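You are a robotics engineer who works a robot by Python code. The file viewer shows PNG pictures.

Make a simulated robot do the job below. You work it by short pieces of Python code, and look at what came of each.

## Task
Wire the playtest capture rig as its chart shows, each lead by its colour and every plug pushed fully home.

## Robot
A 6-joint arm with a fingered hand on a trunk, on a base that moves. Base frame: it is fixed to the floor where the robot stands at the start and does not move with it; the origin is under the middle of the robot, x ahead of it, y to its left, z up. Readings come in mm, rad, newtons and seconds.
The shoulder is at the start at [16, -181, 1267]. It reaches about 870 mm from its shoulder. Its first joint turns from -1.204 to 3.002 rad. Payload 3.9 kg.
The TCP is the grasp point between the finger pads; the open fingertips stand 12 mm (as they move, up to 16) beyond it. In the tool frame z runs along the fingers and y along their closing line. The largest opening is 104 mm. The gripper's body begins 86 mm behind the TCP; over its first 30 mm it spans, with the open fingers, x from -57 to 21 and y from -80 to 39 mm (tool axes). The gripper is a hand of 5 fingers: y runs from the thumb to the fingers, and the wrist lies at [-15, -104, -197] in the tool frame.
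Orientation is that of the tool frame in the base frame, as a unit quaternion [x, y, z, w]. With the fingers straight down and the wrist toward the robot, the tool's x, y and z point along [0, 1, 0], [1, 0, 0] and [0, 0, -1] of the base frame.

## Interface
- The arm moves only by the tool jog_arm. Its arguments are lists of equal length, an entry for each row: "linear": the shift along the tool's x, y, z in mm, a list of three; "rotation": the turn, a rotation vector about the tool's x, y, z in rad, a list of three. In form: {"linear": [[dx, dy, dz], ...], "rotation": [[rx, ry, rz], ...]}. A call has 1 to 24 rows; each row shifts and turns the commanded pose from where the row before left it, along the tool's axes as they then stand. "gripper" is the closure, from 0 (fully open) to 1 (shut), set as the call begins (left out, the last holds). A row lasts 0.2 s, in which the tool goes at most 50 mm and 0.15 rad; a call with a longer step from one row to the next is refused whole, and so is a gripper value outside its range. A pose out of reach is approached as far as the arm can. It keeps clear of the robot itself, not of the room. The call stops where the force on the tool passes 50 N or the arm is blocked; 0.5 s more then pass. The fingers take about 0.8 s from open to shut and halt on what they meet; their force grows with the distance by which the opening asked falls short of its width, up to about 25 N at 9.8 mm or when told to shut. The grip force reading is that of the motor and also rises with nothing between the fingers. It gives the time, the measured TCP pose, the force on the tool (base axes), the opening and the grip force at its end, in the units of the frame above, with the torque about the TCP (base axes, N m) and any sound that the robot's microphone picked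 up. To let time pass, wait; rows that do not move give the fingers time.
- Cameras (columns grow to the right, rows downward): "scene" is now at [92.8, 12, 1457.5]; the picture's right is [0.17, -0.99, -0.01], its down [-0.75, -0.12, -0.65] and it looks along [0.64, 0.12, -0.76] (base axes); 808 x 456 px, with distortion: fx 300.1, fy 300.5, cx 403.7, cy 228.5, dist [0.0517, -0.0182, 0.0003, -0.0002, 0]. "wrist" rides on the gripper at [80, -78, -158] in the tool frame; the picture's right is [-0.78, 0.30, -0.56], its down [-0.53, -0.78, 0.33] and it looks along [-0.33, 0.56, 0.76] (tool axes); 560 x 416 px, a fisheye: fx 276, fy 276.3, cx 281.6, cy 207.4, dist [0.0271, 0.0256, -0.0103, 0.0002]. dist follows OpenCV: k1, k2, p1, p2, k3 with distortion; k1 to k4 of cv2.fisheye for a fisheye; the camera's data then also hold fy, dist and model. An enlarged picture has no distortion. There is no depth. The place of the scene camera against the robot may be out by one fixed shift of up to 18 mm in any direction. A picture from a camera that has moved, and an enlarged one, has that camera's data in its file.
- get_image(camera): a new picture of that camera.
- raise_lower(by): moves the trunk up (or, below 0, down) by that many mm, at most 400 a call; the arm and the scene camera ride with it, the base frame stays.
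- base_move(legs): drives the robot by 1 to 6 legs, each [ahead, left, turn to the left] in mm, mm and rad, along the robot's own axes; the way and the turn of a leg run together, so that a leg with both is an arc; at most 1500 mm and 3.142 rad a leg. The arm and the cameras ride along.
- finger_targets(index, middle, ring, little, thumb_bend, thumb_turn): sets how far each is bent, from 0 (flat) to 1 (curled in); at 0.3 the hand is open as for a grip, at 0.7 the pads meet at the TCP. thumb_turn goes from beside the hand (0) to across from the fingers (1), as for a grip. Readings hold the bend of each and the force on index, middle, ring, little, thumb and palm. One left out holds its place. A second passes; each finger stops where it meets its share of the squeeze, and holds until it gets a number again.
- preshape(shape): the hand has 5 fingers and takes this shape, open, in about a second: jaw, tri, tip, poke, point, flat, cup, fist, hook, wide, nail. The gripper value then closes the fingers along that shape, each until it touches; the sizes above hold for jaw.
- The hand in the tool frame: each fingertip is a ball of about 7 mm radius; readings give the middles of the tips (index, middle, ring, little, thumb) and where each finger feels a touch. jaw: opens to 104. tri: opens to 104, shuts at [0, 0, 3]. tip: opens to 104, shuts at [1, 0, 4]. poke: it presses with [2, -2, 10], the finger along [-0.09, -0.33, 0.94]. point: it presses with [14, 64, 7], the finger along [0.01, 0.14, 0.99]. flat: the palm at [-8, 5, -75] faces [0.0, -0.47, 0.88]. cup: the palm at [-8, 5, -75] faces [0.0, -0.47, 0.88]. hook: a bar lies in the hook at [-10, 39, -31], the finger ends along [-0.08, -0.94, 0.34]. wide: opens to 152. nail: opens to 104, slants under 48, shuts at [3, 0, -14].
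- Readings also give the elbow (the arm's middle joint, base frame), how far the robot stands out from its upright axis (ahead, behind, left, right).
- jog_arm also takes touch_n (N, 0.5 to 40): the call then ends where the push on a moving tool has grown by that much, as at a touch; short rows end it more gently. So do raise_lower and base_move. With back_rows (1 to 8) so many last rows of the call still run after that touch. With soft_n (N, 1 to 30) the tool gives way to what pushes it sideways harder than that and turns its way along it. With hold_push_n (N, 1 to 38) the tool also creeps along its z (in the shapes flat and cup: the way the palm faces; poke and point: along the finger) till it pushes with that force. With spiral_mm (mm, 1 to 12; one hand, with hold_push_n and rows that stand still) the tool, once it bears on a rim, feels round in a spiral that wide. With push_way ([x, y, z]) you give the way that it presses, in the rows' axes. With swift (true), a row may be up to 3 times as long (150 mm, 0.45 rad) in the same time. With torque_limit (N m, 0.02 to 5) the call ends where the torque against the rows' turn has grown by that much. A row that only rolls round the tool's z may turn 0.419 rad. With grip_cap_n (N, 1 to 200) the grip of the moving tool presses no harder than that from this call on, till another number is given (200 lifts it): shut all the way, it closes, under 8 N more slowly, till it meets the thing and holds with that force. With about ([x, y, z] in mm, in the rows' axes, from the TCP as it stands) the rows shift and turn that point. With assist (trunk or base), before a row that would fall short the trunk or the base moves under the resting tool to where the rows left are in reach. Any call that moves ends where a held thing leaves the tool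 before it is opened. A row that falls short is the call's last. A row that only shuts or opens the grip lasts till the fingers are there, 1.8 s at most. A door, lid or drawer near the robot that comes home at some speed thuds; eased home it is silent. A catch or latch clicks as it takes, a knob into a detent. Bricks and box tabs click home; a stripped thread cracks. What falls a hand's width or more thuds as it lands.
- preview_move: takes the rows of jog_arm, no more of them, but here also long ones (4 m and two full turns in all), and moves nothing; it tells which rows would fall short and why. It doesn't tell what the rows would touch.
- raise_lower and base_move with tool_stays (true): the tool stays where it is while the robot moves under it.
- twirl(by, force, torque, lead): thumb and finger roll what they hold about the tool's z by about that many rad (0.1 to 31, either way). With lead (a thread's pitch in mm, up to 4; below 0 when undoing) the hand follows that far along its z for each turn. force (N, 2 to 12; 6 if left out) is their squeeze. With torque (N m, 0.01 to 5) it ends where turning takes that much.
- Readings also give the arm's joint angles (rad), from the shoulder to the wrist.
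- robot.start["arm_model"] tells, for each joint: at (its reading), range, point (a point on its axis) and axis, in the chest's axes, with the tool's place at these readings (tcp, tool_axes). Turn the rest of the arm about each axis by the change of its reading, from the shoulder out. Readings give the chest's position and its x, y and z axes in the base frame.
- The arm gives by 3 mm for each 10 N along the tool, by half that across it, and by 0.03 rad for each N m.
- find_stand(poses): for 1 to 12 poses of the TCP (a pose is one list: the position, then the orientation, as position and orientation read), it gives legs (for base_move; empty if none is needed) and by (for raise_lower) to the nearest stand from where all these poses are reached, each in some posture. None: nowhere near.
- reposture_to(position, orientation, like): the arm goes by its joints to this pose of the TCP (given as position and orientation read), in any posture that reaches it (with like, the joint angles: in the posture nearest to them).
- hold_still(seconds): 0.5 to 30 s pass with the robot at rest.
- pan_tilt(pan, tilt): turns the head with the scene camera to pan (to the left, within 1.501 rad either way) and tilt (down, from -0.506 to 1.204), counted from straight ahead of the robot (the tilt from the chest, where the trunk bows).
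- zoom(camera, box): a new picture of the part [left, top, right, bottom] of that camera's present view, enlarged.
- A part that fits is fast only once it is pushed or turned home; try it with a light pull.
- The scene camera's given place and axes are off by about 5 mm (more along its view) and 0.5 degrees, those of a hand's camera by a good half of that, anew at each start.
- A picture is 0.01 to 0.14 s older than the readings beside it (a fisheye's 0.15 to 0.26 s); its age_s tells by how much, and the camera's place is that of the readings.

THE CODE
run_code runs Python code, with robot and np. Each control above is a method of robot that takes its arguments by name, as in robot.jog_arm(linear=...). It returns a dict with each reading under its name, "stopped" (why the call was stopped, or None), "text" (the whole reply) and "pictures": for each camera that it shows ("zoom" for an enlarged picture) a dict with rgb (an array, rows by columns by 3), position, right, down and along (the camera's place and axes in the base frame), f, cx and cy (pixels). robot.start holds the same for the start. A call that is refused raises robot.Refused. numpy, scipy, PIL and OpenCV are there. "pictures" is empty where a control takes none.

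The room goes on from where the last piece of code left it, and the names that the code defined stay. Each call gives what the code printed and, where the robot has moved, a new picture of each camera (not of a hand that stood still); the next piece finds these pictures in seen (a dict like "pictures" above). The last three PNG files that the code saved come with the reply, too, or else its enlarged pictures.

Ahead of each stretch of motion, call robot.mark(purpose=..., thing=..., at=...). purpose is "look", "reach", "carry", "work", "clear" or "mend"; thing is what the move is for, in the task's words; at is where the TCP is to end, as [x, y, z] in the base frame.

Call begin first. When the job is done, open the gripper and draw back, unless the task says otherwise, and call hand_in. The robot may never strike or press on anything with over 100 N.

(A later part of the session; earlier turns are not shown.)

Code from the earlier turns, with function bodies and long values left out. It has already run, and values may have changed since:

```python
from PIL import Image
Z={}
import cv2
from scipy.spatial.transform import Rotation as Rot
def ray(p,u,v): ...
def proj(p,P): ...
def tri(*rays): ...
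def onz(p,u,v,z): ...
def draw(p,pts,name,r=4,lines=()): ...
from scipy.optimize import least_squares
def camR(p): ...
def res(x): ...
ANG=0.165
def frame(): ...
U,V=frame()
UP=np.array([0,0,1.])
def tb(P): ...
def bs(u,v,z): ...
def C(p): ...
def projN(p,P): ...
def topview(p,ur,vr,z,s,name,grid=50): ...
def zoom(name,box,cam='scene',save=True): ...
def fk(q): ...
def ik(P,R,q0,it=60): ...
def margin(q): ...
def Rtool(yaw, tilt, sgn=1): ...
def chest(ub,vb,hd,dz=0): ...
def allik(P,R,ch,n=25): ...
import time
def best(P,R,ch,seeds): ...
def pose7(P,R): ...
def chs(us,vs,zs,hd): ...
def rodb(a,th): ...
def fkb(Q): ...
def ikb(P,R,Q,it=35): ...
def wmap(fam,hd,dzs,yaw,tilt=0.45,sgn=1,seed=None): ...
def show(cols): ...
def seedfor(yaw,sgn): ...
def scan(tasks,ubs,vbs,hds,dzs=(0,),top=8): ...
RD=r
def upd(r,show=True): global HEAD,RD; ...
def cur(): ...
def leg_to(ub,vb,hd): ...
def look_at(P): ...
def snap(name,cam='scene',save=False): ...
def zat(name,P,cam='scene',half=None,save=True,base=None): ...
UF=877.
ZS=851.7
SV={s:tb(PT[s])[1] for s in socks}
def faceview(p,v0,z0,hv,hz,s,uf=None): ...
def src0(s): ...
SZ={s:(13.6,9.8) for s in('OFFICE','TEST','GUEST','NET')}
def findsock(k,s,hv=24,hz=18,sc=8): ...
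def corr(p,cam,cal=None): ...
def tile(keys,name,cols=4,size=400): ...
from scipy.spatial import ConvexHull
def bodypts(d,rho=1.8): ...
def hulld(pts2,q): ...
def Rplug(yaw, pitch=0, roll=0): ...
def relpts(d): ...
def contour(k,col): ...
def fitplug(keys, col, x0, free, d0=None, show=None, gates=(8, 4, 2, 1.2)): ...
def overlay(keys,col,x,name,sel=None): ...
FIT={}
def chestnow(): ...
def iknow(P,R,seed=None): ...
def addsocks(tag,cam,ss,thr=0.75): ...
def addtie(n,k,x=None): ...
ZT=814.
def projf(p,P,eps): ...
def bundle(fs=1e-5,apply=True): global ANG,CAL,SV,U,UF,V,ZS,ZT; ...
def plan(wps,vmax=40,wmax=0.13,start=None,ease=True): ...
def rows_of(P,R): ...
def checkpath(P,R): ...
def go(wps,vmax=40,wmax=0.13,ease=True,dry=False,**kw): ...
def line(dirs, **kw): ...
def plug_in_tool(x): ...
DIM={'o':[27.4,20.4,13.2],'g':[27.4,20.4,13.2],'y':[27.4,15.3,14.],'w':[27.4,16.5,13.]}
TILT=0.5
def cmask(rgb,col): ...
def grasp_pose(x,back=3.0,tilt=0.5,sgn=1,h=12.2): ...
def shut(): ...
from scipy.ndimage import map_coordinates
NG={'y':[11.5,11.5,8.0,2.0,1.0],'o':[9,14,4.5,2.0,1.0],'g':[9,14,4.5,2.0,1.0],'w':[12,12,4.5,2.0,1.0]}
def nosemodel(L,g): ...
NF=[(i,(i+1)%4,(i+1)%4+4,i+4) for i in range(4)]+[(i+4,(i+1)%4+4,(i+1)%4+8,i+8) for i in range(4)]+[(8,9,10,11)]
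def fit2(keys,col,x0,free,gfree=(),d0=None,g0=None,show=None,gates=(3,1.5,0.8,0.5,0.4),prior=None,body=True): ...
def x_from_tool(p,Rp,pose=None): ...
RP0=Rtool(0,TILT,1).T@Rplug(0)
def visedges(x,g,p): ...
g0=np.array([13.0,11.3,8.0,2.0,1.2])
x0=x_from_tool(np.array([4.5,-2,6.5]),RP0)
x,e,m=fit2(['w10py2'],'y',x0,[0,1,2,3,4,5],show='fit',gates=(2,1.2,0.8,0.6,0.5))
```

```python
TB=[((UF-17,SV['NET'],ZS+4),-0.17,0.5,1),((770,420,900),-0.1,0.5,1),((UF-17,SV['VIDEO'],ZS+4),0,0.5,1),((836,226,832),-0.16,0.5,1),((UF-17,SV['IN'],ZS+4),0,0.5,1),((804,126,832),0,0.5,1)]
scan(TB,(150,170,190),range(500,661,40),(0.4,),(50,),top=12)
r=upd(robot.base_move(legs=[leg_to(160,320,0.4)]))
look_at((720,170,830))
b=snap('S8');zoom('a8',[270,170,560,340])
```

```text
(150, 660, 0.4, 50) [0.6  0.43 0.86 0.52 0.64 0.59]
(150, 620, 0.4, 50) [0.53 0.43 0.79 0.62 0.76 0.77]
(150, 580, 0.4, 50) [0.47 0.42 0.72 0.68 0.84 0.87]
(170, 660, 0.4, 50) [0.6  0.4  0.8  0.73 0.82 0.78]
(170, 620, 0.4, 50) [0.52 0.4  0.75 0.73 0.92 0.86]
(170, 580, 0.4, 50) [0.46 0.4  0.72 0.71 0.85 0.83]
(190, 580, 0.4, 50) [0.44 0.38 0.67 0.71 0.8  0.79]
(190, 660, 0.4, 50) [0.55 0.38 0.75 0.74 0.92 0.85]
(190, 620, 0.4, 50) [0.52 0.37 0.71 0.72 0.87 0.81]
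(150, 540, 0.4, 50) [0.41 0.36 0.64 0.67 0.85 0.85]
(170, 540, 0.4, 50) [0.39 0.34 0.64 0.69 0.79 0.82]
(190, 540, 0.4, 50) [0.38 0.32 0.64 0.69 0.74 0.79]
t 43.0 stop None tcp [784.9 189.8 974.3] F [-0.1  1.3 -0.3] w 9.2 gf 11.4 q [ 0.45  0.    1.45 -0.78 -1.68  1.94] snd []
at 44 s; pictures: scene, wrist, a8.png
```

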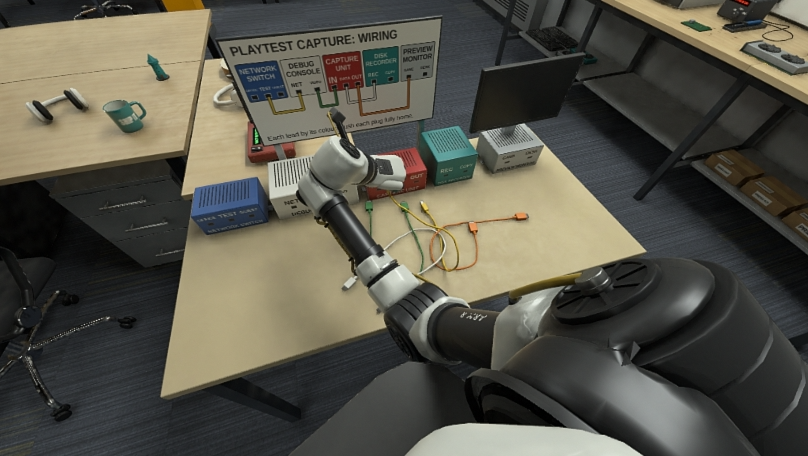

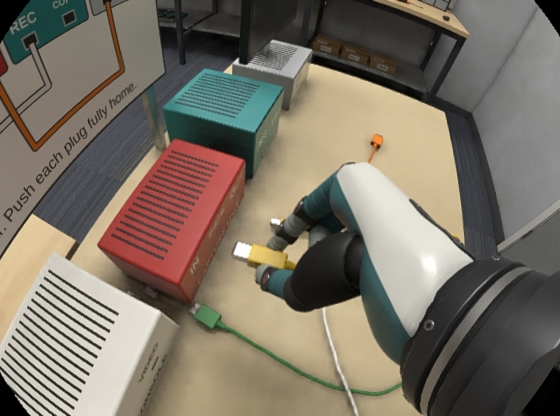

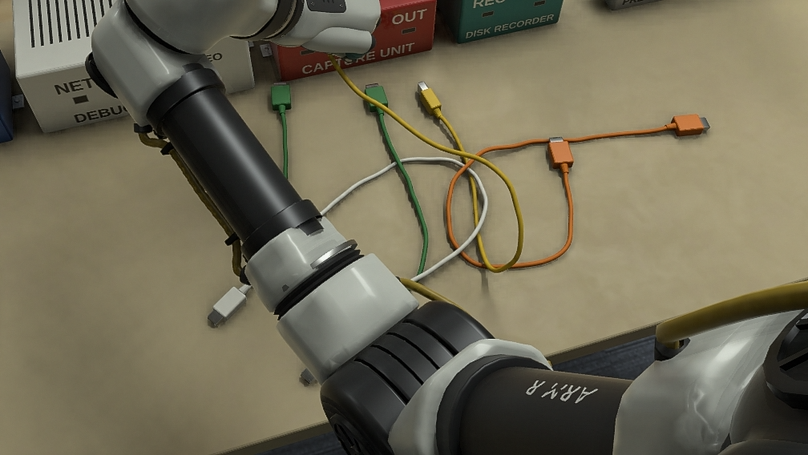

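```python
print(RD['robot x, y, heading'],tb([*RD['robot x, y, heading'][:2],0]))
r=upd(robot.base_move(legs=[leg_to(160,470,0.4)]))
b=snap('S9');zat('a9',bs(700,130,850),half=130,base=b)
```

```text
[100.3, 342.2, 0.572] [155.679 320.819   0.   ]
t 46.4 stop None tcp [788.4 334.5 975.1] F [-0.  -0.1 -1.8] w 7.3 gf 11.2 q [ 0.45  0.    1.45 -0.78 -1.68  1.94] snd []
at 47 s; pictures: scene, wrist, a9.png
```

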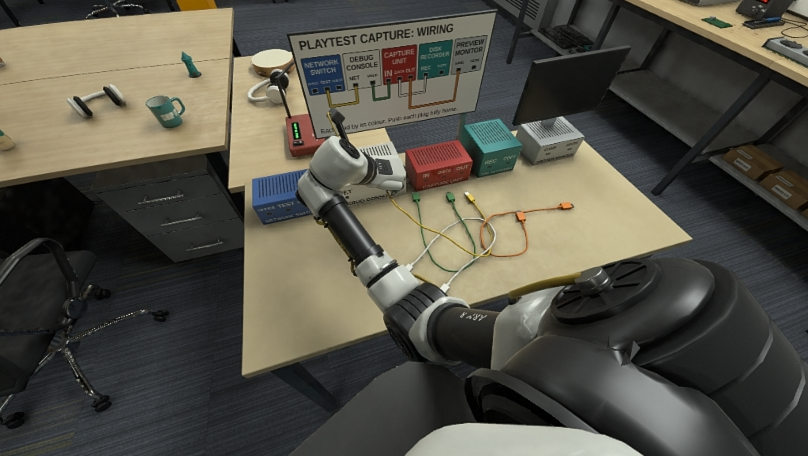

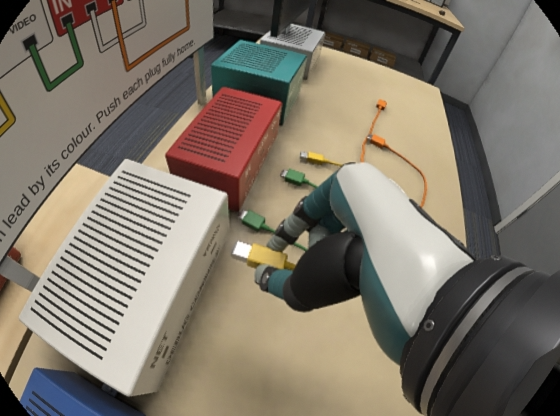

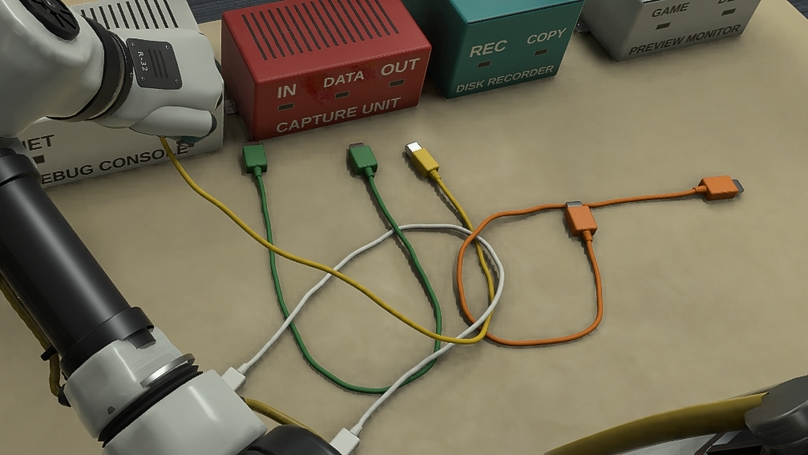

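```python
w11=addsocks('W11','wrist',['GUEST','NET','VIDEO','IN','DATA','OUT','REC'],0.8)
addsocks('S9b','scene',['OFFICE','IN','OUT','REC','GAME'],0.8)
s=bundle()
INH=plug_in_tool(x0)
def inhand(tag,col,guess,show='fit',half=45,base=None,gates=(2,1.2,0.8,0.6,0.5),prior=None):
    P,R=cur();p,Rp=guess
    zat(tag,P+R@(p+5*Rp[:,0]),'wrist',half=half,base=base,save=False)
    x,e,m=fit2([tag],col,x_from_tool(p,Rp),[0,1,2,3,4,5],show=show,gates=gates,prior=prior)
    p,Rp=plug_in_tool(x);tip=bs(*x[:3])+Rplug(*x[3:6])[:,0]*(x[6]/2+x[9])
    print('plug',x[:6],e,m,'in tool',p.round(2),'rel ypr',Rot.from_matrix(RP0.T@Rp).as_euler('ZYX').round(3),'tip',tb(tip).round(2))
    return (p,Rp),x
G=(np.array([4.21,-2.4,6.65]),RP0@Rot.from_euler('ZYX',[0.175,-0.03,-0.06]).as_matrix())
G,x=inhand('w11p','y',G,base=w11);print(RD['fingertips'][0],RD['fingertips'][4],RD.get('touch'),RD['finger forces'])
def tool_for(G,sock,gap,col,dv=0,dz=0,ypr=(0,0,0)):
    # tool pose that puts the nose tip gap mm before the socket, plug square to it
    p,Rp=G;Rw=Rplug(*ypr);R=Rw@Rp.T
    tip=bs(UF-gap,SV[sock]+dv,ZS+dz);c=tip-Rw[:,0]*(DIM[col][0]/2+NG[col][0])
    return c-R@p,R
go([tool_for(G,'NET',25,'y'),tool_for(G,'NET',-13,'y')],dry=True)
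```

```text
GUEST 0.2 -7.2 -5.1 | NET 0.56 1.2 -5.1 | VIDEO 0.98 -0.9 -5.5 | IN 0.85 -1.8 -4.1 | DATA 0.85 -1.5 -3.4 | OUT 0.81 -1.4 -2.8 | REC 0.71 0.4 -1.2 | 
OFFICE 0.78 0.1 -1.9 | IN 0.85 0.0 -1.5 | OUT 0.85 0.0 -1.4 | REC 0.92 0.1 -1.2 | GAME 0.99 0.0 -1.1 | 
cost 29.1 223 [-1.582 -0.044  1.437  0.008  0.    -0.005 -1.095  0.443 -5.44   4.462 12.334 -5.44 ] [ 0.992 -2.092 -9.409 -0.     0.004  0.002] eps [0. 0.] [0.001 0.001] 
ZS,ANG,UF,ZT [862.056   0.169 865.465 819.28 ] [0.968 0.001 0.471 0.655] 
 [ 638.2  588.1  538.   427.9  298.1  186.1  128.2   70.2  -24.7  -88.5 -231.1 -311. ]
{'o1': [678.1, -184.4], 'o2': [572.9, -150.8], 'g1': [840.7, 224.7], 'g2': [808.6, 125.3]}
plug [794.118 334.534 969.677   0.033   0.012   0.031] 0.153 177 in tool [ 1.76 -1.81  7.11] rel ypr [ 0.021 -0.015  0.035] tip [821.01 335.43 970.  ]
[1.0, 11.3, 3.6] [1.1, -13.5, 2.6] [[1.2, 6.5, 3.5], None, None, None, [0.7, -8.3, 3.0]] [11.0, 0.0, 0.0, 0.0, 11.0, 0.1]
rows 6 margins [0.34 0.37 0.35 0.31 0.28 0.28 0.3 ] [ 0.792 -0.098  0.     0.475 -0.916 -1.343  2.474]
at 48 s; pictures: fit.png
```

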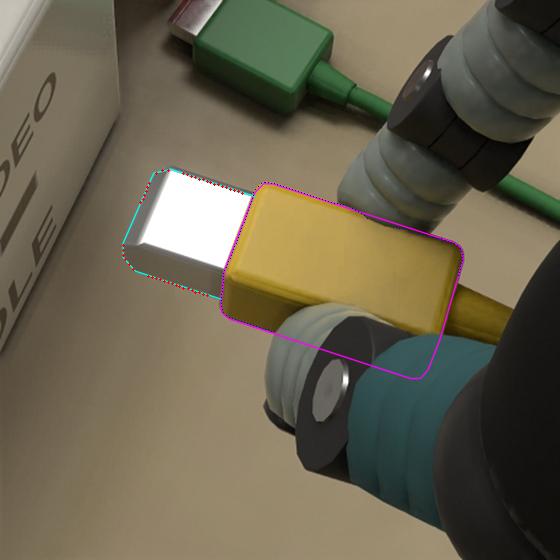

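```python
Pp,Rp_=tool_for(G,'NET',25,'y')
r=go([(Pp-12*U+35*UP-25*V,Rp_),(Pp,Rp_)],vmax=25)
def measure(tag,sock,col,G):
    b=snap(tag,'wrist');G,x=inhand(tag+'p',col,G,base=b,show=None)
    zat(tag+'s',bs(UF,SV[sock],ZS),'wrist',half=30,base=b,save=False)
    mx,v,z,px=findsock(tag+'s',sock,14,16);o,d=ray(C(tag+'s'),*px);Q=tb(o+d*(ZS-o[2])/d[2])
    print('socket',round(mx,2),'on face dv,dz',round(v-SV[sock],2),round(z-ZS,2),' at height ZS: du,dv',(Q[:2]-[UF,SV[sock]]).round(2),'px',px)
    print('touch',RD.get('touch'),RD['finger forces'])
    zat(tag+'z',(bs(UF,SV[sock],ZS)+bs(*x[:3]))/2,'wrist',half=60,base=b,save=False)
    p=C(tag+'z');im=Z[tag+'z']['rgb'].copy();w,h=SZ[sock]
    q=projN(p,np.array([bs(UF,SV[sock]+a*w/2,ZS+c*h/2) for a,c in((1,1),(-1,1),(-1,-1),(1,-1))]));cv2.polylines(im,[(q*16).astype(np.int32)],True,(0,255,255),1,cv2.LINE_AA,4)
    Rr=Rplug(*x[3:6]);q=projN(p,bs(*x[:3])+bodypts(x[6:9])@Rr.T);cv2.polylines(im,[(q[ConvexHull(q).vertices]*16).astype(np.int32)],True,(255,0,255),1,cv2.LINE_AA,4)
    q=projN(p,bs(*x[:3])+nosemodel(x[6],x[9:])@Rr.T);cv2.polylines(im,[(q[ConvexHull(q).vertices]*16).astype(np.int32)],True,(255,0,255),1,cv2.LINE_AA,4)
    tile([im,Z[tag+'p']['rgb']],'m',2,560)
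    return G,x,(mx,px,Q)
G,x,sk=measure('W12','NET','y',G)
```

```text
t 49.5 stop None tcp [807.4 426.3 865.3] F [-0.7 -0.4 -0.4] w 8.5 gf 10.8 q [ 0.6  -0.14  0.81 -0.94 -1.44  2.37] snd []
plug [813.417 430.292 861.906  -0.137  -0.194  -0.041] 0.251 158 in tool [ 3.76 -4.23  5.65] rel ypr [-0.115  0.182 -0.004] tip [839.58 426.68 856.72]
socket 0.98 on face dv,dz 0.25 -0.75  at height ZS: du,dv [-0.24  0.6 ] px [292.686 278.557]
touch [[1.5, 6.2, 4.5], None, None, None, [2.0, -8.6, 3.1]] [11.9, 0.0, 0.0, 0.0, 11.5, 0.0]
at 52 s; pictures: scene, wrist, m.png
```

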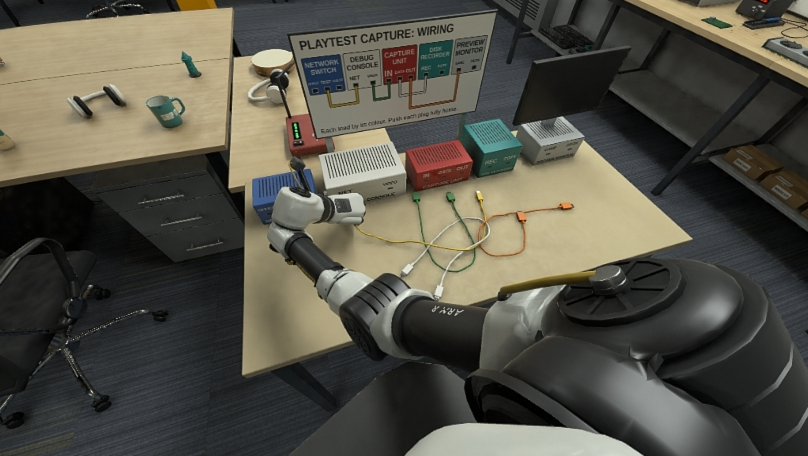

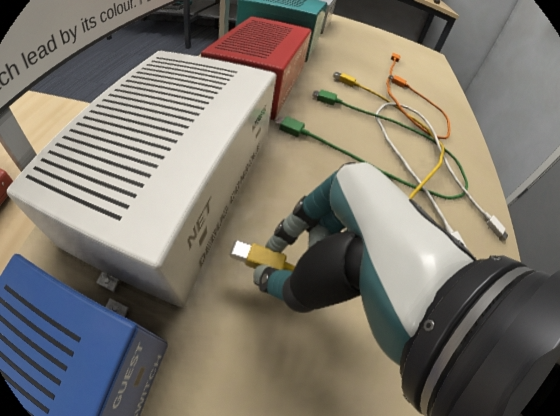

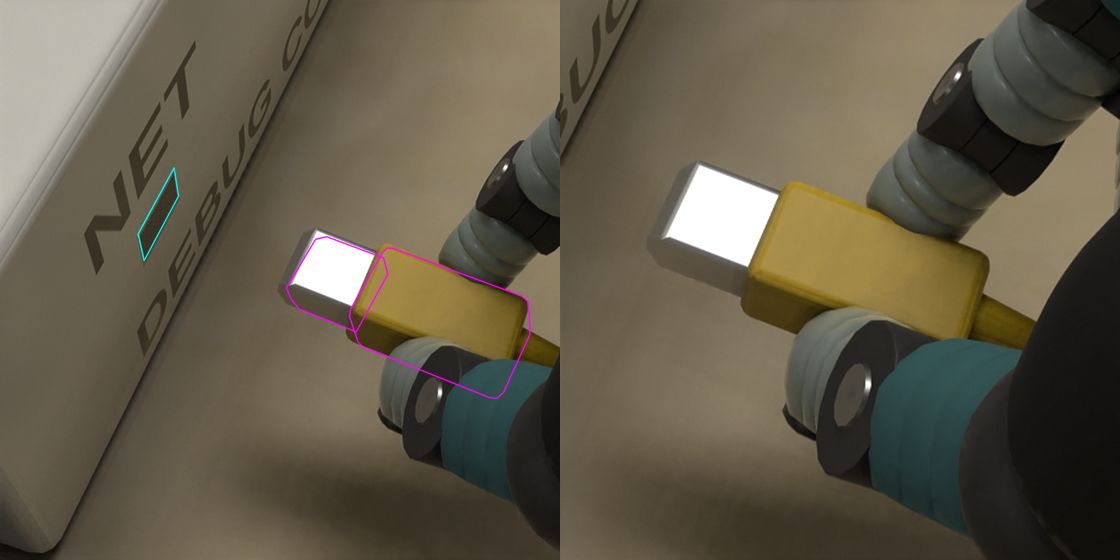

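```python
def robustfit(k,col,G,show='fit',wz=0.5):
    p0,Rp0=G;P,R=cur();x0=x_from_tool(p0,Rp0);best_=None
    def prior(x):
        p,Rp=plug_in_tool(x);return np.r_[(p-p0)*np.array([0.05,0.05,wz*0.3]),Rot.from_matrix(Rp0.T@Rp).as_rotvec()*0.7]
    res_=[]
    for dy,dr in((0,0),(0.15,0),(-0.15,0),(0,0.2),(0,-0.2)):
        xs=x0.copy();xs[3]+=dy;xs[5]+=dr
        xb=fitbody(k,col,xs,prior)
        x,e,m=fit2([k],col,xb,range(6),gates=(0.8,0.6,0.5),prior=prior)
        res_.append((m*np.exp(-e/0.3),x,e,m))
    res_.sort(key=lambda a:-a[0])
    for a in res_: print('   ',a[1][:6],a[2],a[3])
    x,e,m=fit2([k],col,res_[0][1],range(6),gates=(0.5,),prior=prior,show=show)
    return x,e,m
def fitbody(k,col,x0,prior):
    x=np.r_[x0[:6],DIM[col],NG[col]];p=C(k);q=contour(k,col)
    def W(x,pts): return projN(p,bs(*x[:3])+pts@Rplug(*x[3:6]).T)
    sc=abs((bs(*x[:3])-p['position'])@p['along'])/p['f'];B=bodypts(x[6:9])
    for g in (3,2,1.2,0.7,0.4):
        d=(hulld(W(x,B),q)+.5)*sc;sel=q[(d>-g)&(d<g*1.5)&(hulld(W(x,relpts(x[6:9])),q)>0)]
        def f(y):
            xx=x.copy();xx[:6]=y;return np.r_[(hulld(W(xx,B),sel)+.5)*sc,3*prior(xx)]
        x[:6]=least_squares(f,x[:6],loss='soft_l1',f_scale=0.15,x_scale=[1,1,1,.05,.05,.05],max_nfev=15).x
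    return x
def report(x):
    p,Rp=plug_in_tool(x);tip=tb(bs(*x[:3])+Rplug(*x[3:6])[:,0]*(x[6]/2+x[9]))
    print('plug',x[:6],'in tool',p.round(2),'rel ypr',Rot.from_matrix(RP0.T@Rp).as_euler('ZYX').round(3),'tip',tip.round(2));return (p,Rp)
G=(np.array([2.2,-1.5,7.7]),RP0)
t0=time.time();x,e,m=robustfit('W12p','y',G);G=report(x);print(time.time()-t0)
zat('W13p',bs(*x[:3])+5*U,'wrist',half=45,save=False);x,e,m=robustfit('W13p','y',G,show='fit1');G=report(x)
```

```text
[814.172 429.285 859.964  -0.022   0.044  -0.008] 0.143 189
    [814.172 429.285 859.964  -0.022   0.044  -0.008] 0.143 189
    [814.172 429.285 859.964  -0.022   0.044  -0.008] 0.143 189
    [814.172 429.285 859.964  -0.022   0.044  -0.008] 0.143 189
    [814.172 429.285 859.964  -0.022   0.044  -0.008] 0.143 189
plug [814.172 429.271 859.933  -0.023   0.044  -0.007] in tool [ 3.51 -3.29  7.78] rel ypr [-0.01  -0.06   0.027] tip [841.05 428.66 861.11]
2.530719041824341
    [814.868 428.478 859.81   -0.001   0.118   0.003] 0.195 191
    [814.839 428.575 860.015  -0.001   0.118  -0.005] 0.195 191
    [814.81  428.686 860.227  -0.001   0.118  -0.007] 0.197 192
    [814.815 428.692 860.228  -0.001   0.118  -0.024] 0.202 194
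    [814.93  428.235 859.325  -0.      0.118   0.011] 0.197 190
plug [814.866 428.458 859.835   0.001   0.117   0.003] in tool [ 4.08 -2.49  8.22] rel ypr [ 0.011 -0.134  0.038] tip [841.59 428.48 862.99]
at 56 s; pictures: fit.png, fit1.png
```

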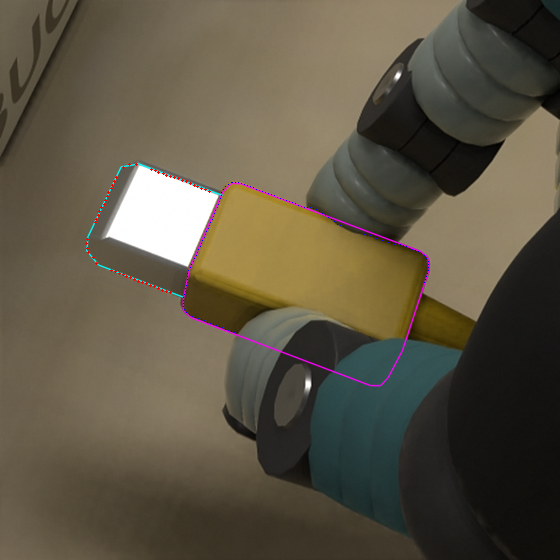

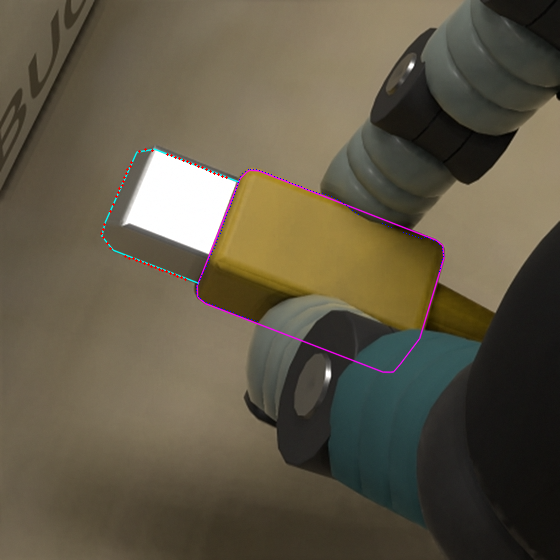

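```python
def nosemodel(L,g):
    l,w,h,c,k,lt,wt,zt=g;sg=[(1,1),(-1,1),(-1,-1),(1,-1)]
    return np.array([[L/2,a*w/2,b*h/2] for a,b in sg]+[[L/2+l-c,a*w/2,b*h/2] for a,b in sg]+[[L/2+l,a*(w/2-k),b*(h/2-k)] for a,b in sg]+[[L/2,wt/2,zt],[L/2+lt,wt/2,zt],[L/2+lt,-wt/2,zt],[L/2,-wt/2,zt]])
def visedges(x,g,p):
    Vv=nosemodel(x[6],g);cam=Rplug(*x[3:6]).T@(p['position']-bs(*x[:3]));cen=Vv[:12].mean(0);cnt={}
    for f in NF:
        n=np.cross(Vv[f[1]]-Vv[f[0]],Vv[f[2]]-Vv[f[1]]);n/=np.linalg.norm(n);m=Vv[list(f)].mean(0)
        if n@(m-cen)<0: n=-n
        if n@(cam-m)>0:
            for i in range(4):
                e=tuple(sorted((f[i],f[(i+1)%4])));cnt[e]=cnt.get(e,0)+1
    E=[e for e,c in cnt.items() if c==1 and e[1]>=4 and e not in((0,4),(1,5),(4,5))]
    return sorted(E)+[(12,13),(13,14),(14,15)]
import inspect
src=open('/dev/null').read()
def fit2(keys,col,x0,free,gfree=(),d0=None,g0=None,show=None,gates=(3,1.5,0.8,0.5,0.4),prior=None,body=True):
    x=np.r_[x0[:6],d0 if d0 is not None else DIM[col],g0 if g0 is not None else NG[col]].astype(float);free=list(free)+[9+i for i in gfree]
    Cs={k:C(k) for k in keys};Qs={k:(contour(k,col) if body else np.zeros((0,2))) for k in keys}
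    Gs={k:np.sqrt(cv2.GaussianBlur(Z[k]['rgb'].astype(np.float32),(0,0),1.0)+4) for k in keys}
    def scl(x,k): return abs((bs(*x[:3])-Cs[k]['position'])@Cs[k]['along'])/Cs[k]['f']
    def W(x,k,pts): return projN(Cs[k],bs(*x[:3])+pts@Rplug(*x[3:6]).T)
    def dist(x,k,q): return (hulld(W(x,k,bodypts(x[6:9])),q)+0.5)*scl(x,k)
    for g in gates:
        sel={};ed={}
        for k in keys:
            q=Qs[k];sel[k]=q[(np.abs(dist(x,k,q))<g)&(hulld(W(x,k,relpts(x[6:9])),q)>0)] if len(q) else q
            Vv=W(x,k,nosemodel(x[6],x[9:]));s_=scl(x,k);bh=W(x,k,bodypts(x[6:9]));it=[];Hh,Ww=Gs[k].shape[:2]
            for a,b in visedges(x,x[9:],Cs[k]):
                d=Vv[b]-Vv[a];ln=np.linalg.norm(d);n=np.array([-d[1],d[0]])/ln;rr=max(2,min(g,0.9)/s_)
                for t in np.linspace(0.15,0.85,max(3,int(ln*s_*2))):
                    p0=Vv[a]+t*d
                    if hulld(bh,p0[None])[0]<0.4/s_ or not(5<p0[0]<Ww-5 and 5<p0[1]<Hh-5): continue
                    ts=np.arange(-rr-0.5,rr+0.6,0.5);pp=p0+ts[:,None]*n
                    pr=np.stack([map_coordinates(Gs[k][...,c],[pp[:,1],pp[:,0]],order=1) for c in range(3)],1)
                    gm=np.linalg.norm(pr[2:]-pr[:-2],axis=1);sc_=gm*np.exp(-0.5*(ts[1:-1]/rr)**2);i=sc_.argmax()
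                    if gm[i]>0.15 and 0<i<len(gm)-1: it.append((a,b,*(p0+ts[i+1]*n)))
            ed[k]=np.array(it).reshape(-1,4)
        def f(y):
            xx=x.copy();xx[free]=y;r=[]
            for k in keys:
                if len(sel[k]): r.append(dist(xx,k,sel[k]))
                if len(ed[k]):
                    Vv=W(xx,k,nosemodel(xx[6],xx[9:]));A=Vv[ed[k][:,0].astype(int)];B=Vv[ed[k][:,1].astype(int)];d=B-A;d/=np.linalg.norm(d,axis=1,keepdims=True);q=ed[k][:,2:]-A
                    r.append(1.3*(d[:,0]*q[:,1]-d[:,1]*q[:,0])*scl(xx,k))
            if prior: r.append(prior(xx))
            return np.concatenate(r)
        s=least_squares(f,x[free],loss='soft_l1',f_scale=0.15,x_scale=np.array([1,1,1,.05,.05,.05]+[1]*11)[free],max_nfev=25);x[free]=s.x
    if show:
        ims=[]
        for k in keys:
            im=Z[k]['rgb'].copy();h=W(x,k,bodypts(x[6:9]));h=h[ConvexHull(h).vertices];cv2.polylines(im,[(h*16).astype(np.int32)],True,(255,0,255),1,cv2.LINE_AA,4)
            Vv=W(x,k,nosemodel(x[6],x[9:]))
            for a,b in visedges(x,x[9:],Cs[k]): cv2.line(im,tuple((Vv[a]*16).astype(int)),tuple((Vv[b]*16).astype(int)),(0,255,255),1,cv2.LINE_AA,4)
            for a,b in sel[k]: im[int(b),int(a)]=(0,0,255)
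            for _,_,a,b in ed[k]: cv2.circle(im,(int(round(a)),int(round(b))),1,(255,0,0),-1)
            ims.append(im)
        tile(ims,show,cols=len(ims),size=560)
    return x,round(float(np.sqrt(np.mean(s.fun**2))),3),len(s.fun)
g0=np.array([13.2,11.9,6.5,2.0,1.0,11.0,10.5,4.0])
for k,n in(('w7py1','y1'),('w8py2','y2')):
    xb,e,m=fitplug([k],'y',[*FIT[n][:2],ZT+6.5,FIT[n][3],0,0],[0,1,3],gates=(3,1.5,0.8,0.5))
    x,e,m=fit2([k],'y',xb,[0,1,3],gfree=range(8),g0=g0,gates=(0.7,0.5,0.4),show='fit0',prior=lambda x:(x[9:]-g0)*np.array([.1,.5,.5,.5,.5,.1,.1,.1]));print(k,x,e,m)
NG['y']=list(x[9:])
G0=(np.array([3.0,-2,8.0]),RP0)
for k in('W12p','W13p'):
    x,e,m=robustfit(k,'y',G0,show='fit'+k);G=report(x)
```

```text
w7py1 [788.658  54.515 825.78   -0.031   0.      0.     27.389  14.809  13.051  13.156  10.225   6.489   2.042  -0.09   11.583  10.698   0.765] 0.11 324
w8py2 [818.084 -49.757 825.78   -0.068   0.      0.     27.389  14.809  13.051  13.226  12.406   6.476   1.959   1.082  10.899  10.481   3.806] 0.066 291
    [814.212 429.234 859.897  -0.032   0.049   0.002] 0.113 247
    [814.212 429.234 859.897  -0.032   0.049   0.002] 0.113 247
    [814.212 429.234 859.897  -0.032   0.049   0.002] 0.113 247
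    [814.212 429.234 859.897  -0.032   0.049   0.002] 0.113 247
    [814.212 429.234 859.897  -0.032   0.049   0.002] 0.113 247
plug [814.21  429.241 859.912  -0.033   0.049   0.002] in tool [ 3.53 -3.26  7.82] rel ypr [-0.02  -0.065  0.036] tip [841.08 428.36 861.23]
    [814.953 428.355 859.602  -0.01    0.122   0.016] 0.184 249
    [814.95  428.39  859.655  -0.01    0.123   0.016] 0.184 249
    [815.03  428.121 859.103  -0.009   0.122   0.018] 0.188 250
    [814.945 428.4   859.69   -0.01    0.123   0.015] 0.187 249
    [815.012 428.165 859.195  -0.009   0.122   0.018] 0.191 250
plug [814.953 428.355 859.602  -0.01    0.122   0.016] in tool [ 4.04 -2.39  8.47] rel ypr [ 0.    -0.139  0.05 ] tip [841.67 428.09 862.89]
at 56 s; pictures: fit0.png, fitW12p.png, fitW13p.png
```

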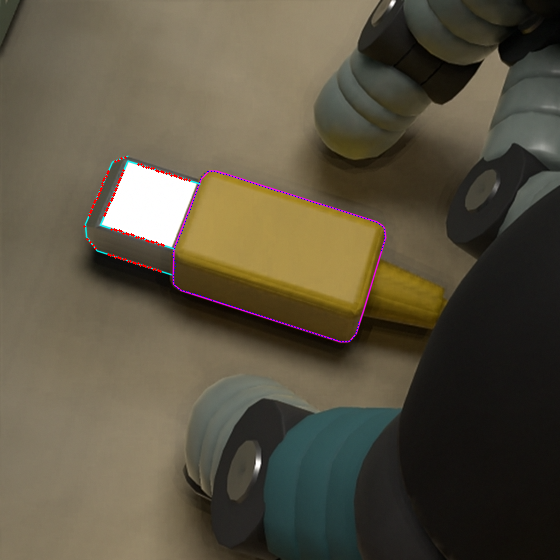

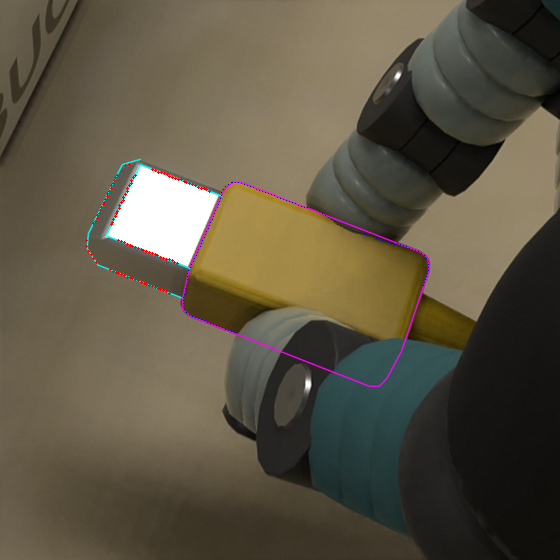

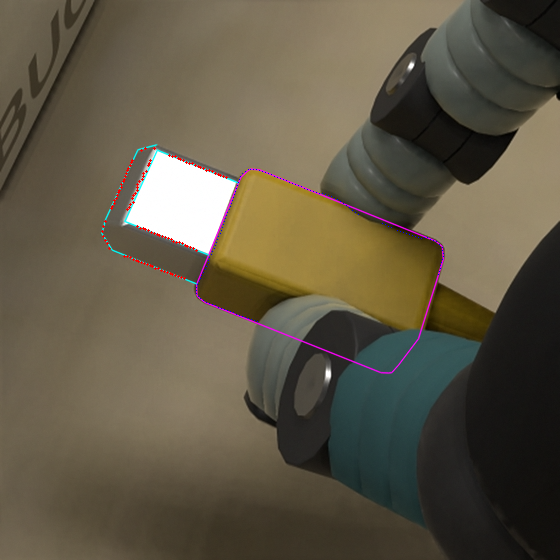

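```python
def quick(tag,col,G,show='fit'):
    P,R=cur();p0,Rp0=G
    zat(tag,P+R@(p0+5*Rp0[:,0]),'wrist',half=45,save=False,base=FW())
    def prior(x):
        p,Rp=plug_in_tool(x);return np.r_[(p-p0)*np.array([0.05,0.05,0.15]),Rot.from_matrix(Rp0.T@Rp).as_rotvec()*0.7]
    xb=fitbody(tag,col,x_from_tool(p0,Rp0),prior)
    x,e,m=fit2([tag],col,xb,range(6),gates=(0.8,0.6,0.5),prior=prior,show=show);print(e,m,end=' ')
    return report(x),x
WB=Z['W12'];WT=(cur()[1].T@(WB['position']-cur()[0]),cur()[1].T@camR(WB))
def FW():
    P,R=cur();M=R@WT[1];return dict(WB,position=P+R@WT[0],right=M[:,0],down=M[:,1],along=M[:,2])
t0=time.time();G,x=quick('W14p','y',G);print(time.time()-t0)
r=upd(robot.hold_still(seconds=0.5));print(r['fingertips'][0],r['fingertips'][4],r.get('touch'),r['finger forces'])
G,x=quick('W15p','y',G,'fit1')
```

```text
0.21 254 plug [815.157 428.416 859.96   -0.038   0.136   0.027] in tool [ 4.39 -2.44  8.25] rel ypr [-0.028 -0.152  0.062] tip [841.81 427.41 863.62]
10.382079601287842
t 61.1 stop None tcp [807.2 426.  865.1] F [-0.2 -1.2 -0.5] w 8.2 gf 11.4 q [ 0.6  -0.14  0.81 -0.94 -1.44  2.36] snd []
[0.6, 10.4, 3.5] [2.1, -14.3, 3.4] [[0.6, 5.7, 4.3], None, None, None, [2.0, -8.5, 2.5]] [11.3, 0.1, 0.0, 0.0, 11.1, 0.0]
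0.206 249 plug [814.949 428.556 859.661  -0.07    0.15    0.032] in tool [ 4.4  -2.83  8.34] rel ypr [-0.061 -0.166  0.066] tip [841.5  426.68 863.67]
at 62 s; pictures: scene, wrist, fit.png, fit1.png
```

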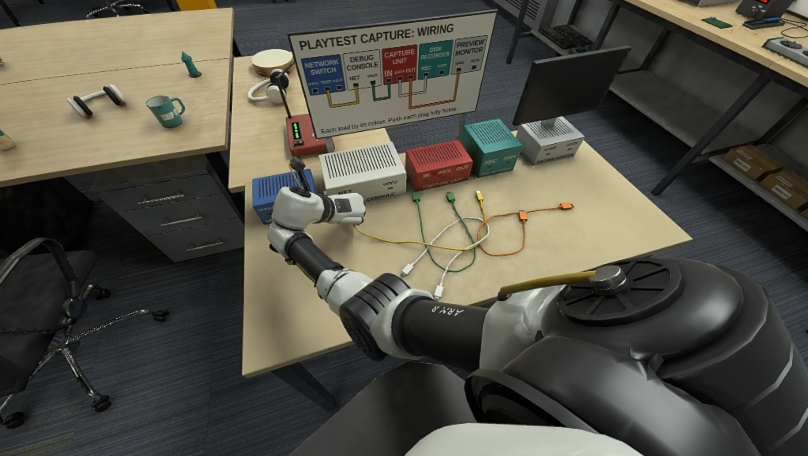

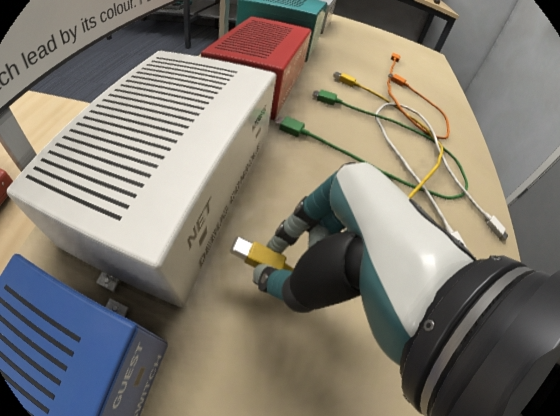

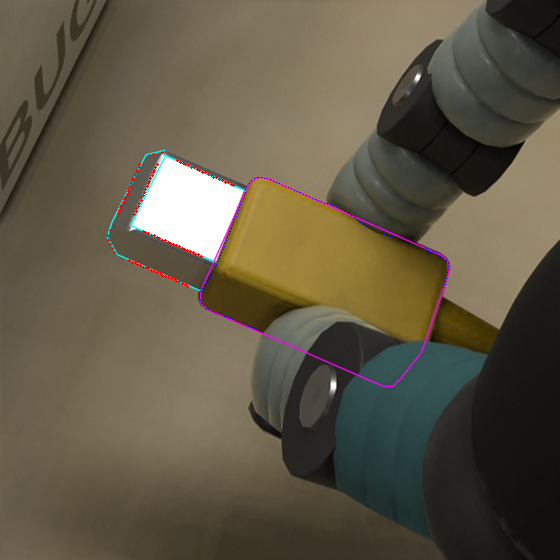

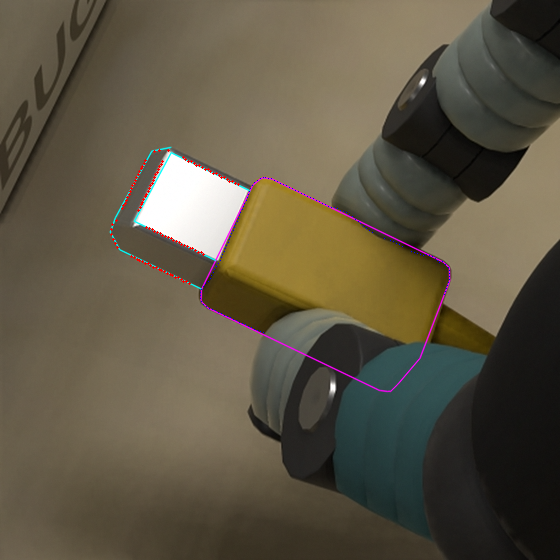

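```python
def bodysel(k,x,q,g,lo=None):
    p=C(k);Rr=Rplug(*x[3:6]);c=bs(*x[:3]);sc=abs((c-p['position'])@p['along'])/p['f']
    W=lambda pts: projN(p,c+pts@Rr.T)
    d=(hulld(W(bodypts(x[6:9])),q)+.5)*sc;ok=(d>-g)&(d<g*1.3)&(hulld(W(relpts(x[6:9])),q)>0)
    if (Rr.T@(p['position']-c))[0]>x[6]/2-8: ok&=hulld(W(nosemodel(x[6],x[9:])[:12]),q)*sc>0.4
    return q[ok]
def edgesel(k,x,Gk,g):
    p=C(k);Rr=Rplug(*x[3:6]);c=bs(*x[:3]);s_=abs((c-p['position'])@p['along'])/p['f']
    Vv=projN(p,c+nosemodel(x[6],x[9:])@Rr.T);E=ConvexHull(projN(p,c+bodypts(x[6:9])@Rr.T)).equations;it=[];Hh,Ww=Gk.shape[:2]
    rr=max(2,g/s_);ts=np.arange(-rr-0.5,rr+0.6,0.5)
    for a,b in visedges(x,x[9:],p):
        d=Vv[b]-Vv[a];ln=np.linalg.norm(d);n=np.array([-d[1],d[0]])/ln
        p0=Vv[a]+np.linspace(0.15,0.85,max(3,int(ln*s_*2)))[:,None]*d
        p0=p0[((p0@E[:,:2].T+E[:,2]).max(1)>0.4/s_)&(p0.min(1)>5)&(p0[:,0]<Ww-5)&(p0[:,1]<Hh-5)]
        if not len(p0): continue
        pp=p0[:,None]+ts[None,:,None]*n
        pr=np.stack([map_coordinates(Gk[...,c_],[pp[...,1],pp[...,0]],order=1) for c_ in range(3)],-1)
        gm=np.linalg.norm(pr[:,2:]-pr[:,:-2],axis=2);ii=(gm*np.exp(-0.5*(ts[1:-1]/rr)**2)).argmax(1)
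        for j,i in enumerate(ii):
            if gm[j,i]>0.15 and 0<i<gm.shape[1]-1: it.append((a,b,*(p0[j]+ts[i+1]*n)))
    return np.array(it).reshape(-1,4)
def fit3(k,col,x0,free=range(6),prior=None,show=None,d0=None,g0=None,bg=(3,2,1.2,0.7),ng=(0.8,0.6,0.4)):
    x=np.r_[x0[:6],DIM[col] if d0 is None else d0,NG[col] if g0 is None else g0].astype(float);free=list(free);p=C(k);q=contour(k,col)
    Gk=np.sqrt(cv2.GaussianBlur(Z[k]['rgb'].astype(np.float32),(0,0),1.0)+4)
    sc=abs((bs(*x[:3])-p['position'])@p['along'])/p['f'];xs=np.array([1,1,1,.05,.05,.05]+[1]*11)
    for st_,g in [(0,g) for g in bg]+[(1,g) for g in ng]:
        sel=bodysel(k,x,q,g if st_==0 else 0.45);ed=edgesel(k,x,Gk,g) if st_ else np.zeros((0,4));fr=[i for i in free if st_ or i<9]
        def f(y):
            xx=x.copy();xx[fr]=y;Rr=Rplug(*xx[3:6]);c=bs(*xx[:3]);r=[(hulld(projN(p,c+bodypts(xx[6:9])@Rr.T),sel)+.5)*sc]
            if len(ed):
                Vv=projN(p,c+nosemodel(xx[6],xx[9:])@Rr.T);A=Vv[ed[:,0].astype(int)];d=Vv[ed[:,1].astype(int)]-A;d/=np.linalg.norm(d,axis=1,keepdims=True);w=ed[:,2:]-A
                r.append(1.3*(d[:,0]*w[:,1]-d[:,1]*w[:,0])*sc)
            if prior: r.append(prior(xx)*(1 if st_ else 3))
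            return np.concatenate(r)
        s=least_squares(f,x[fr],loss='soft_l1',f_scale=0.12,x_scale=xs[fr],max_nfev=10);x[fr]=s.x
    if show is not None:
        im=Z[k]['rgb'].copy();Rr=Rplug(*x[3:6]);c=bs(*x[:3]);h=projN(p,c+bodypts(x[6:9])@Rr.T);cv2.polylines(im,[(h[ConvexHull(h).vertices]*16).astype(np.int32)],True,(255,0,255),1,cv2.LINE_AA,4)
        Vv=projN(p,c+nosemodel(x[6],x[9:])@Rr.T)
        for a,b in visedges(x,x[9:],p): cv2.line(im,tuple((Vv[a]*16).astype(int)),tuple((Vv[b]*16).astype(int)),(0,255,255),1,cv2.LINE_AA,4)
        for a,b in sel: im[int(b),int(a)]=(0,0,255)
        for _,_,a,b in ed: im[int(round(b)),int(round(a))]=(255,0,0)
        Image.fromarray(im).save(show+'.png')
    return x,round(float(np.sqrt(np.mean(s.fun**2))),3),len(s.fun)
def handprior(G):
    p0,Rp0=G
    def prior(x):
        p,Rp=plug_in_tool(x);return np.r_[(p-p0)*np.array([0.05,0.05,0.12]),Rot.from_matrix(Rp0.T@Rp).as_rotvec()*0.5]
    return prior
def quick(tag,col,G,show='fit',half=45):
    P,R=cur();p0,Rp0=G
    zat(tag,P+R@(p0+5*Rp0[:,0]),'wrist',half=half,save=False,base=FW())
    x,e,m=fit3(tag,col,x_from_tool(p0,Rp0),prior=handprior(G),show=show);print(e,m,end=' ')
    return report(x),x
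t0=time.time();x,e,m=fit3('W15p','y',x_from_tool(*G),prior=handprior(G));print(e,m,time.time()-t0);G=report(x)
G,x=quick('W16p','y',G,'fit0')
r=go([tool_for(G,'NET',4,'y',dv=0.4,ypr=(0,0.03,0))],vmax=12,wmax=0.07)
G,x=quick('W17p','y',G,'fit1',half=55);print(UF,SV['NET'],ZS)
```

```text
0.157 206 0.5329053401947021
plug [814.937 428.86  860.439  -0.078   0.127   0.034] in tool [ 4.75 -3.11  7.63] rel ypr [-0.068 -0.143  0.068] tip [841.56 426.78 863.85]
0.111 201 plug [814.639 428.961 860.032  -0.021   0.172   0.008] in tool [ 4.29 -3.22  7.85] rel ypr [-0.012 -0.19   0.041] tip [841.15 428.41 864.65]
t 67.7 stop None tcp [828.3 425.4 869.8] F [ 0.1  0.2 -0.9] w 7.9 gf 11.4 q [ 0.78 -0.11  0.56 -0.84 -1.47  2.3 ] snd []
0.091 185 plug [835.439 428.067 864.308   0.011   0.125  -0.014] in tool [ 5.01 -2.84  7.44] rel ypr [ 0.005 -0.29   0.026] tip [862.15 428.36 867.67]
865.4650212818179 427.9174106819474 862.0558370478564
at 68 s; pictures: scene, wrist, fit0.png, fit1.png
```

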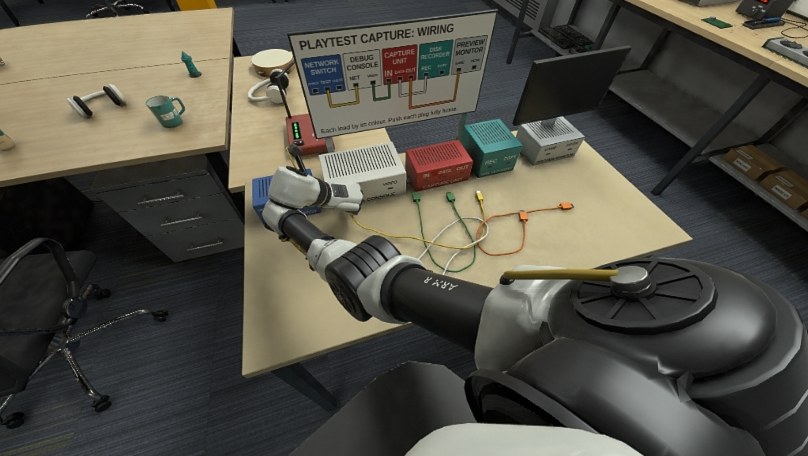

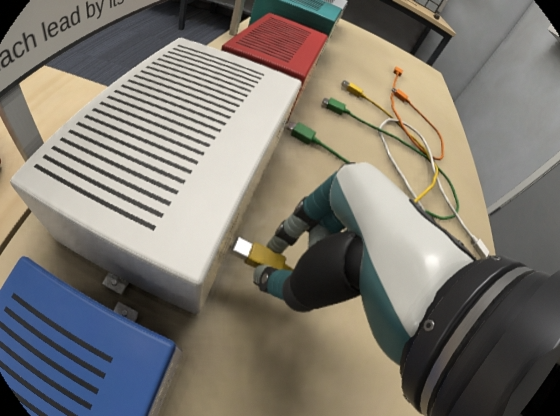

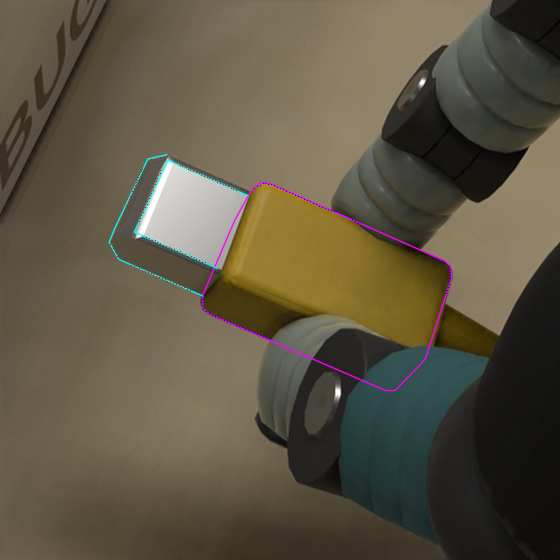

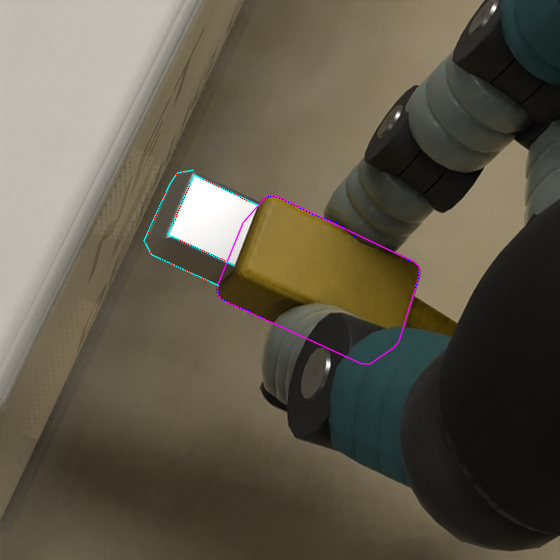

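```python
def tip_of(x): return tb(bs(*x[:3])+Rplug(*x[3:6])[:,0]*(x[6]/2+x[9]))
def shift(d,n=2,**kw):
    return line([bs(*d)/n]*n,**kw)
G,x=quick('W18p','y',G,None)
t=tip_of(x);d=np.array([UF-2,SV['NET']+0.4,ZS])-t;print(d)
r=shift(d,3)
G,x=quick('W19p','y',G,'fit1',half=55);print(tip_of(x)-[UF,SV['NET'],ZS],RD.get('touch'))
```

```text
0.088 195 plug [835.143 428.114 864.202   0.025   0.142  -0.018] in tool [ 4.69 -2.89  7.44] rel ypr [ 0.019 -0.307  0.02 ] tip [861.78 428.78 868.01]
[ 1.681 -0.458 -5.958]
t 74.0 stop None tcp [830.7 423.3 862.4] F [-0.2  0.3  0.2] w 8.4 gf 11.5 q [ 0.8  -0.1   0.5  -0.84 -1.44  2.33] snd []
0.138 193 plug [837.762 426.795 855.983  -0.023   0.177  -0.011] in tool [ 4.56 -3.75  8.24] rel ypr [-0.033 -0.339  0.036] tip [864.25 426.17 860.73]
[-1.212 -1.744 -1.324] [[1.1, 6.3, 4.2], None, None, None, [2.2, -9.5, 3.3]]
at 75 s; pictures: scene, wrist, fit1.png
```

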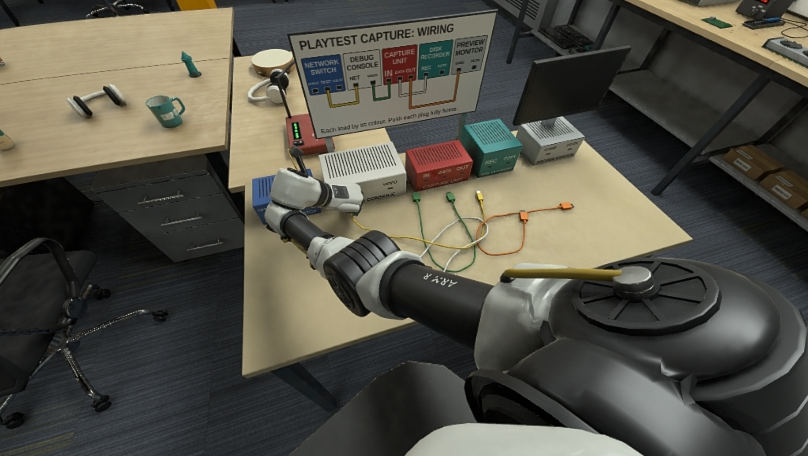

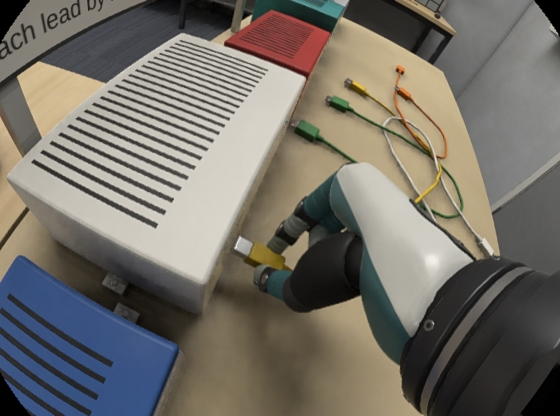

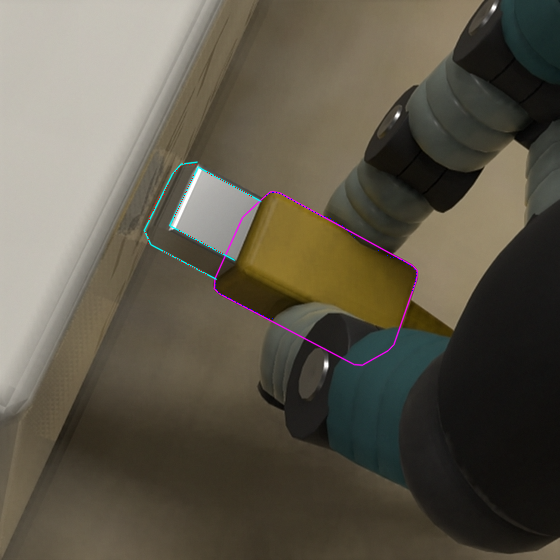

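```python
G,x=quick('W20p','y',G,None,half=50)
e_=tip_of(x)-[UF,SV['NET']+0.4,ZS];print(e_)
r=shift([0,-e_[1],-e_[2]],1)
G,x=quick('W21p','y',G,None,half=50)
e_=tip_of(x)-[UF,SV['NET']+0.4,ZS];print(e_,x[4])
if abs(e_[1])<1.2 and abs(e_[2])<1.3:
    robot.mark(purpose='work',thing='yellow lead plug into NET',at=(cur()[0]+15*U+5*UP).tolist())
    rise=29*np.sin(x[4])
    rows=[bs(1.0,-e_[1]*0.5,-e_[2]*0.5)]*2+[bs(1.2,0,0.15)]*2+[bs(1.2,0,rise/5)]*5
    r=line(rows,touch_n=5);print(r['text'])
G,x=quick('W22p','y',G,'fit1',half=55);print(tip_of(x)-[UF,SV['NET'],ZS],RD.get('touch'))
```

```text
0.109 195 plug [837.05  426.806 855.439   0.016   0.189  -0.004] in tool [ 3.71 -3.79  8.52] rel ypr [ 0.008 -0.352  0.037] tip [863.49 427.22 860.49]
[-1.976 -1.094 -1.566]
t 79.5 stop None tcp [830.9 426.  865.9] F [-0.2  0.8 -0.2] w 8.4 gf 11.3 q [ 0.8  -0.1   0.51 -0.84 -1.44  2.32] snd []
0.116 197 plug [836.695 427.799 857.92   -0.019   0.206  -0.007] in tool [ 2.87 -2.12  9.37] rel ypr [-0.032 -0.367  0.043] tip [863.04 427.31 863.42]
[-2.422 -1.01   1.365] 0.20577356318732926
0.115 189 plug [836.68  427.863 858.151  -0.008   0.211  -0.011] in tool [ 2.93 -2.17  9.14] rel ypr [-0.02  -0.373  0.037] tip [863.   427.66 863.79]
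[-2.462 -0.256  1.734] [[0.7, 5.3, 3.9], None, None, None, [2.1, -10.1, 3.1]]
at 81 s; pictures: scene, wrist, fit1.png
```

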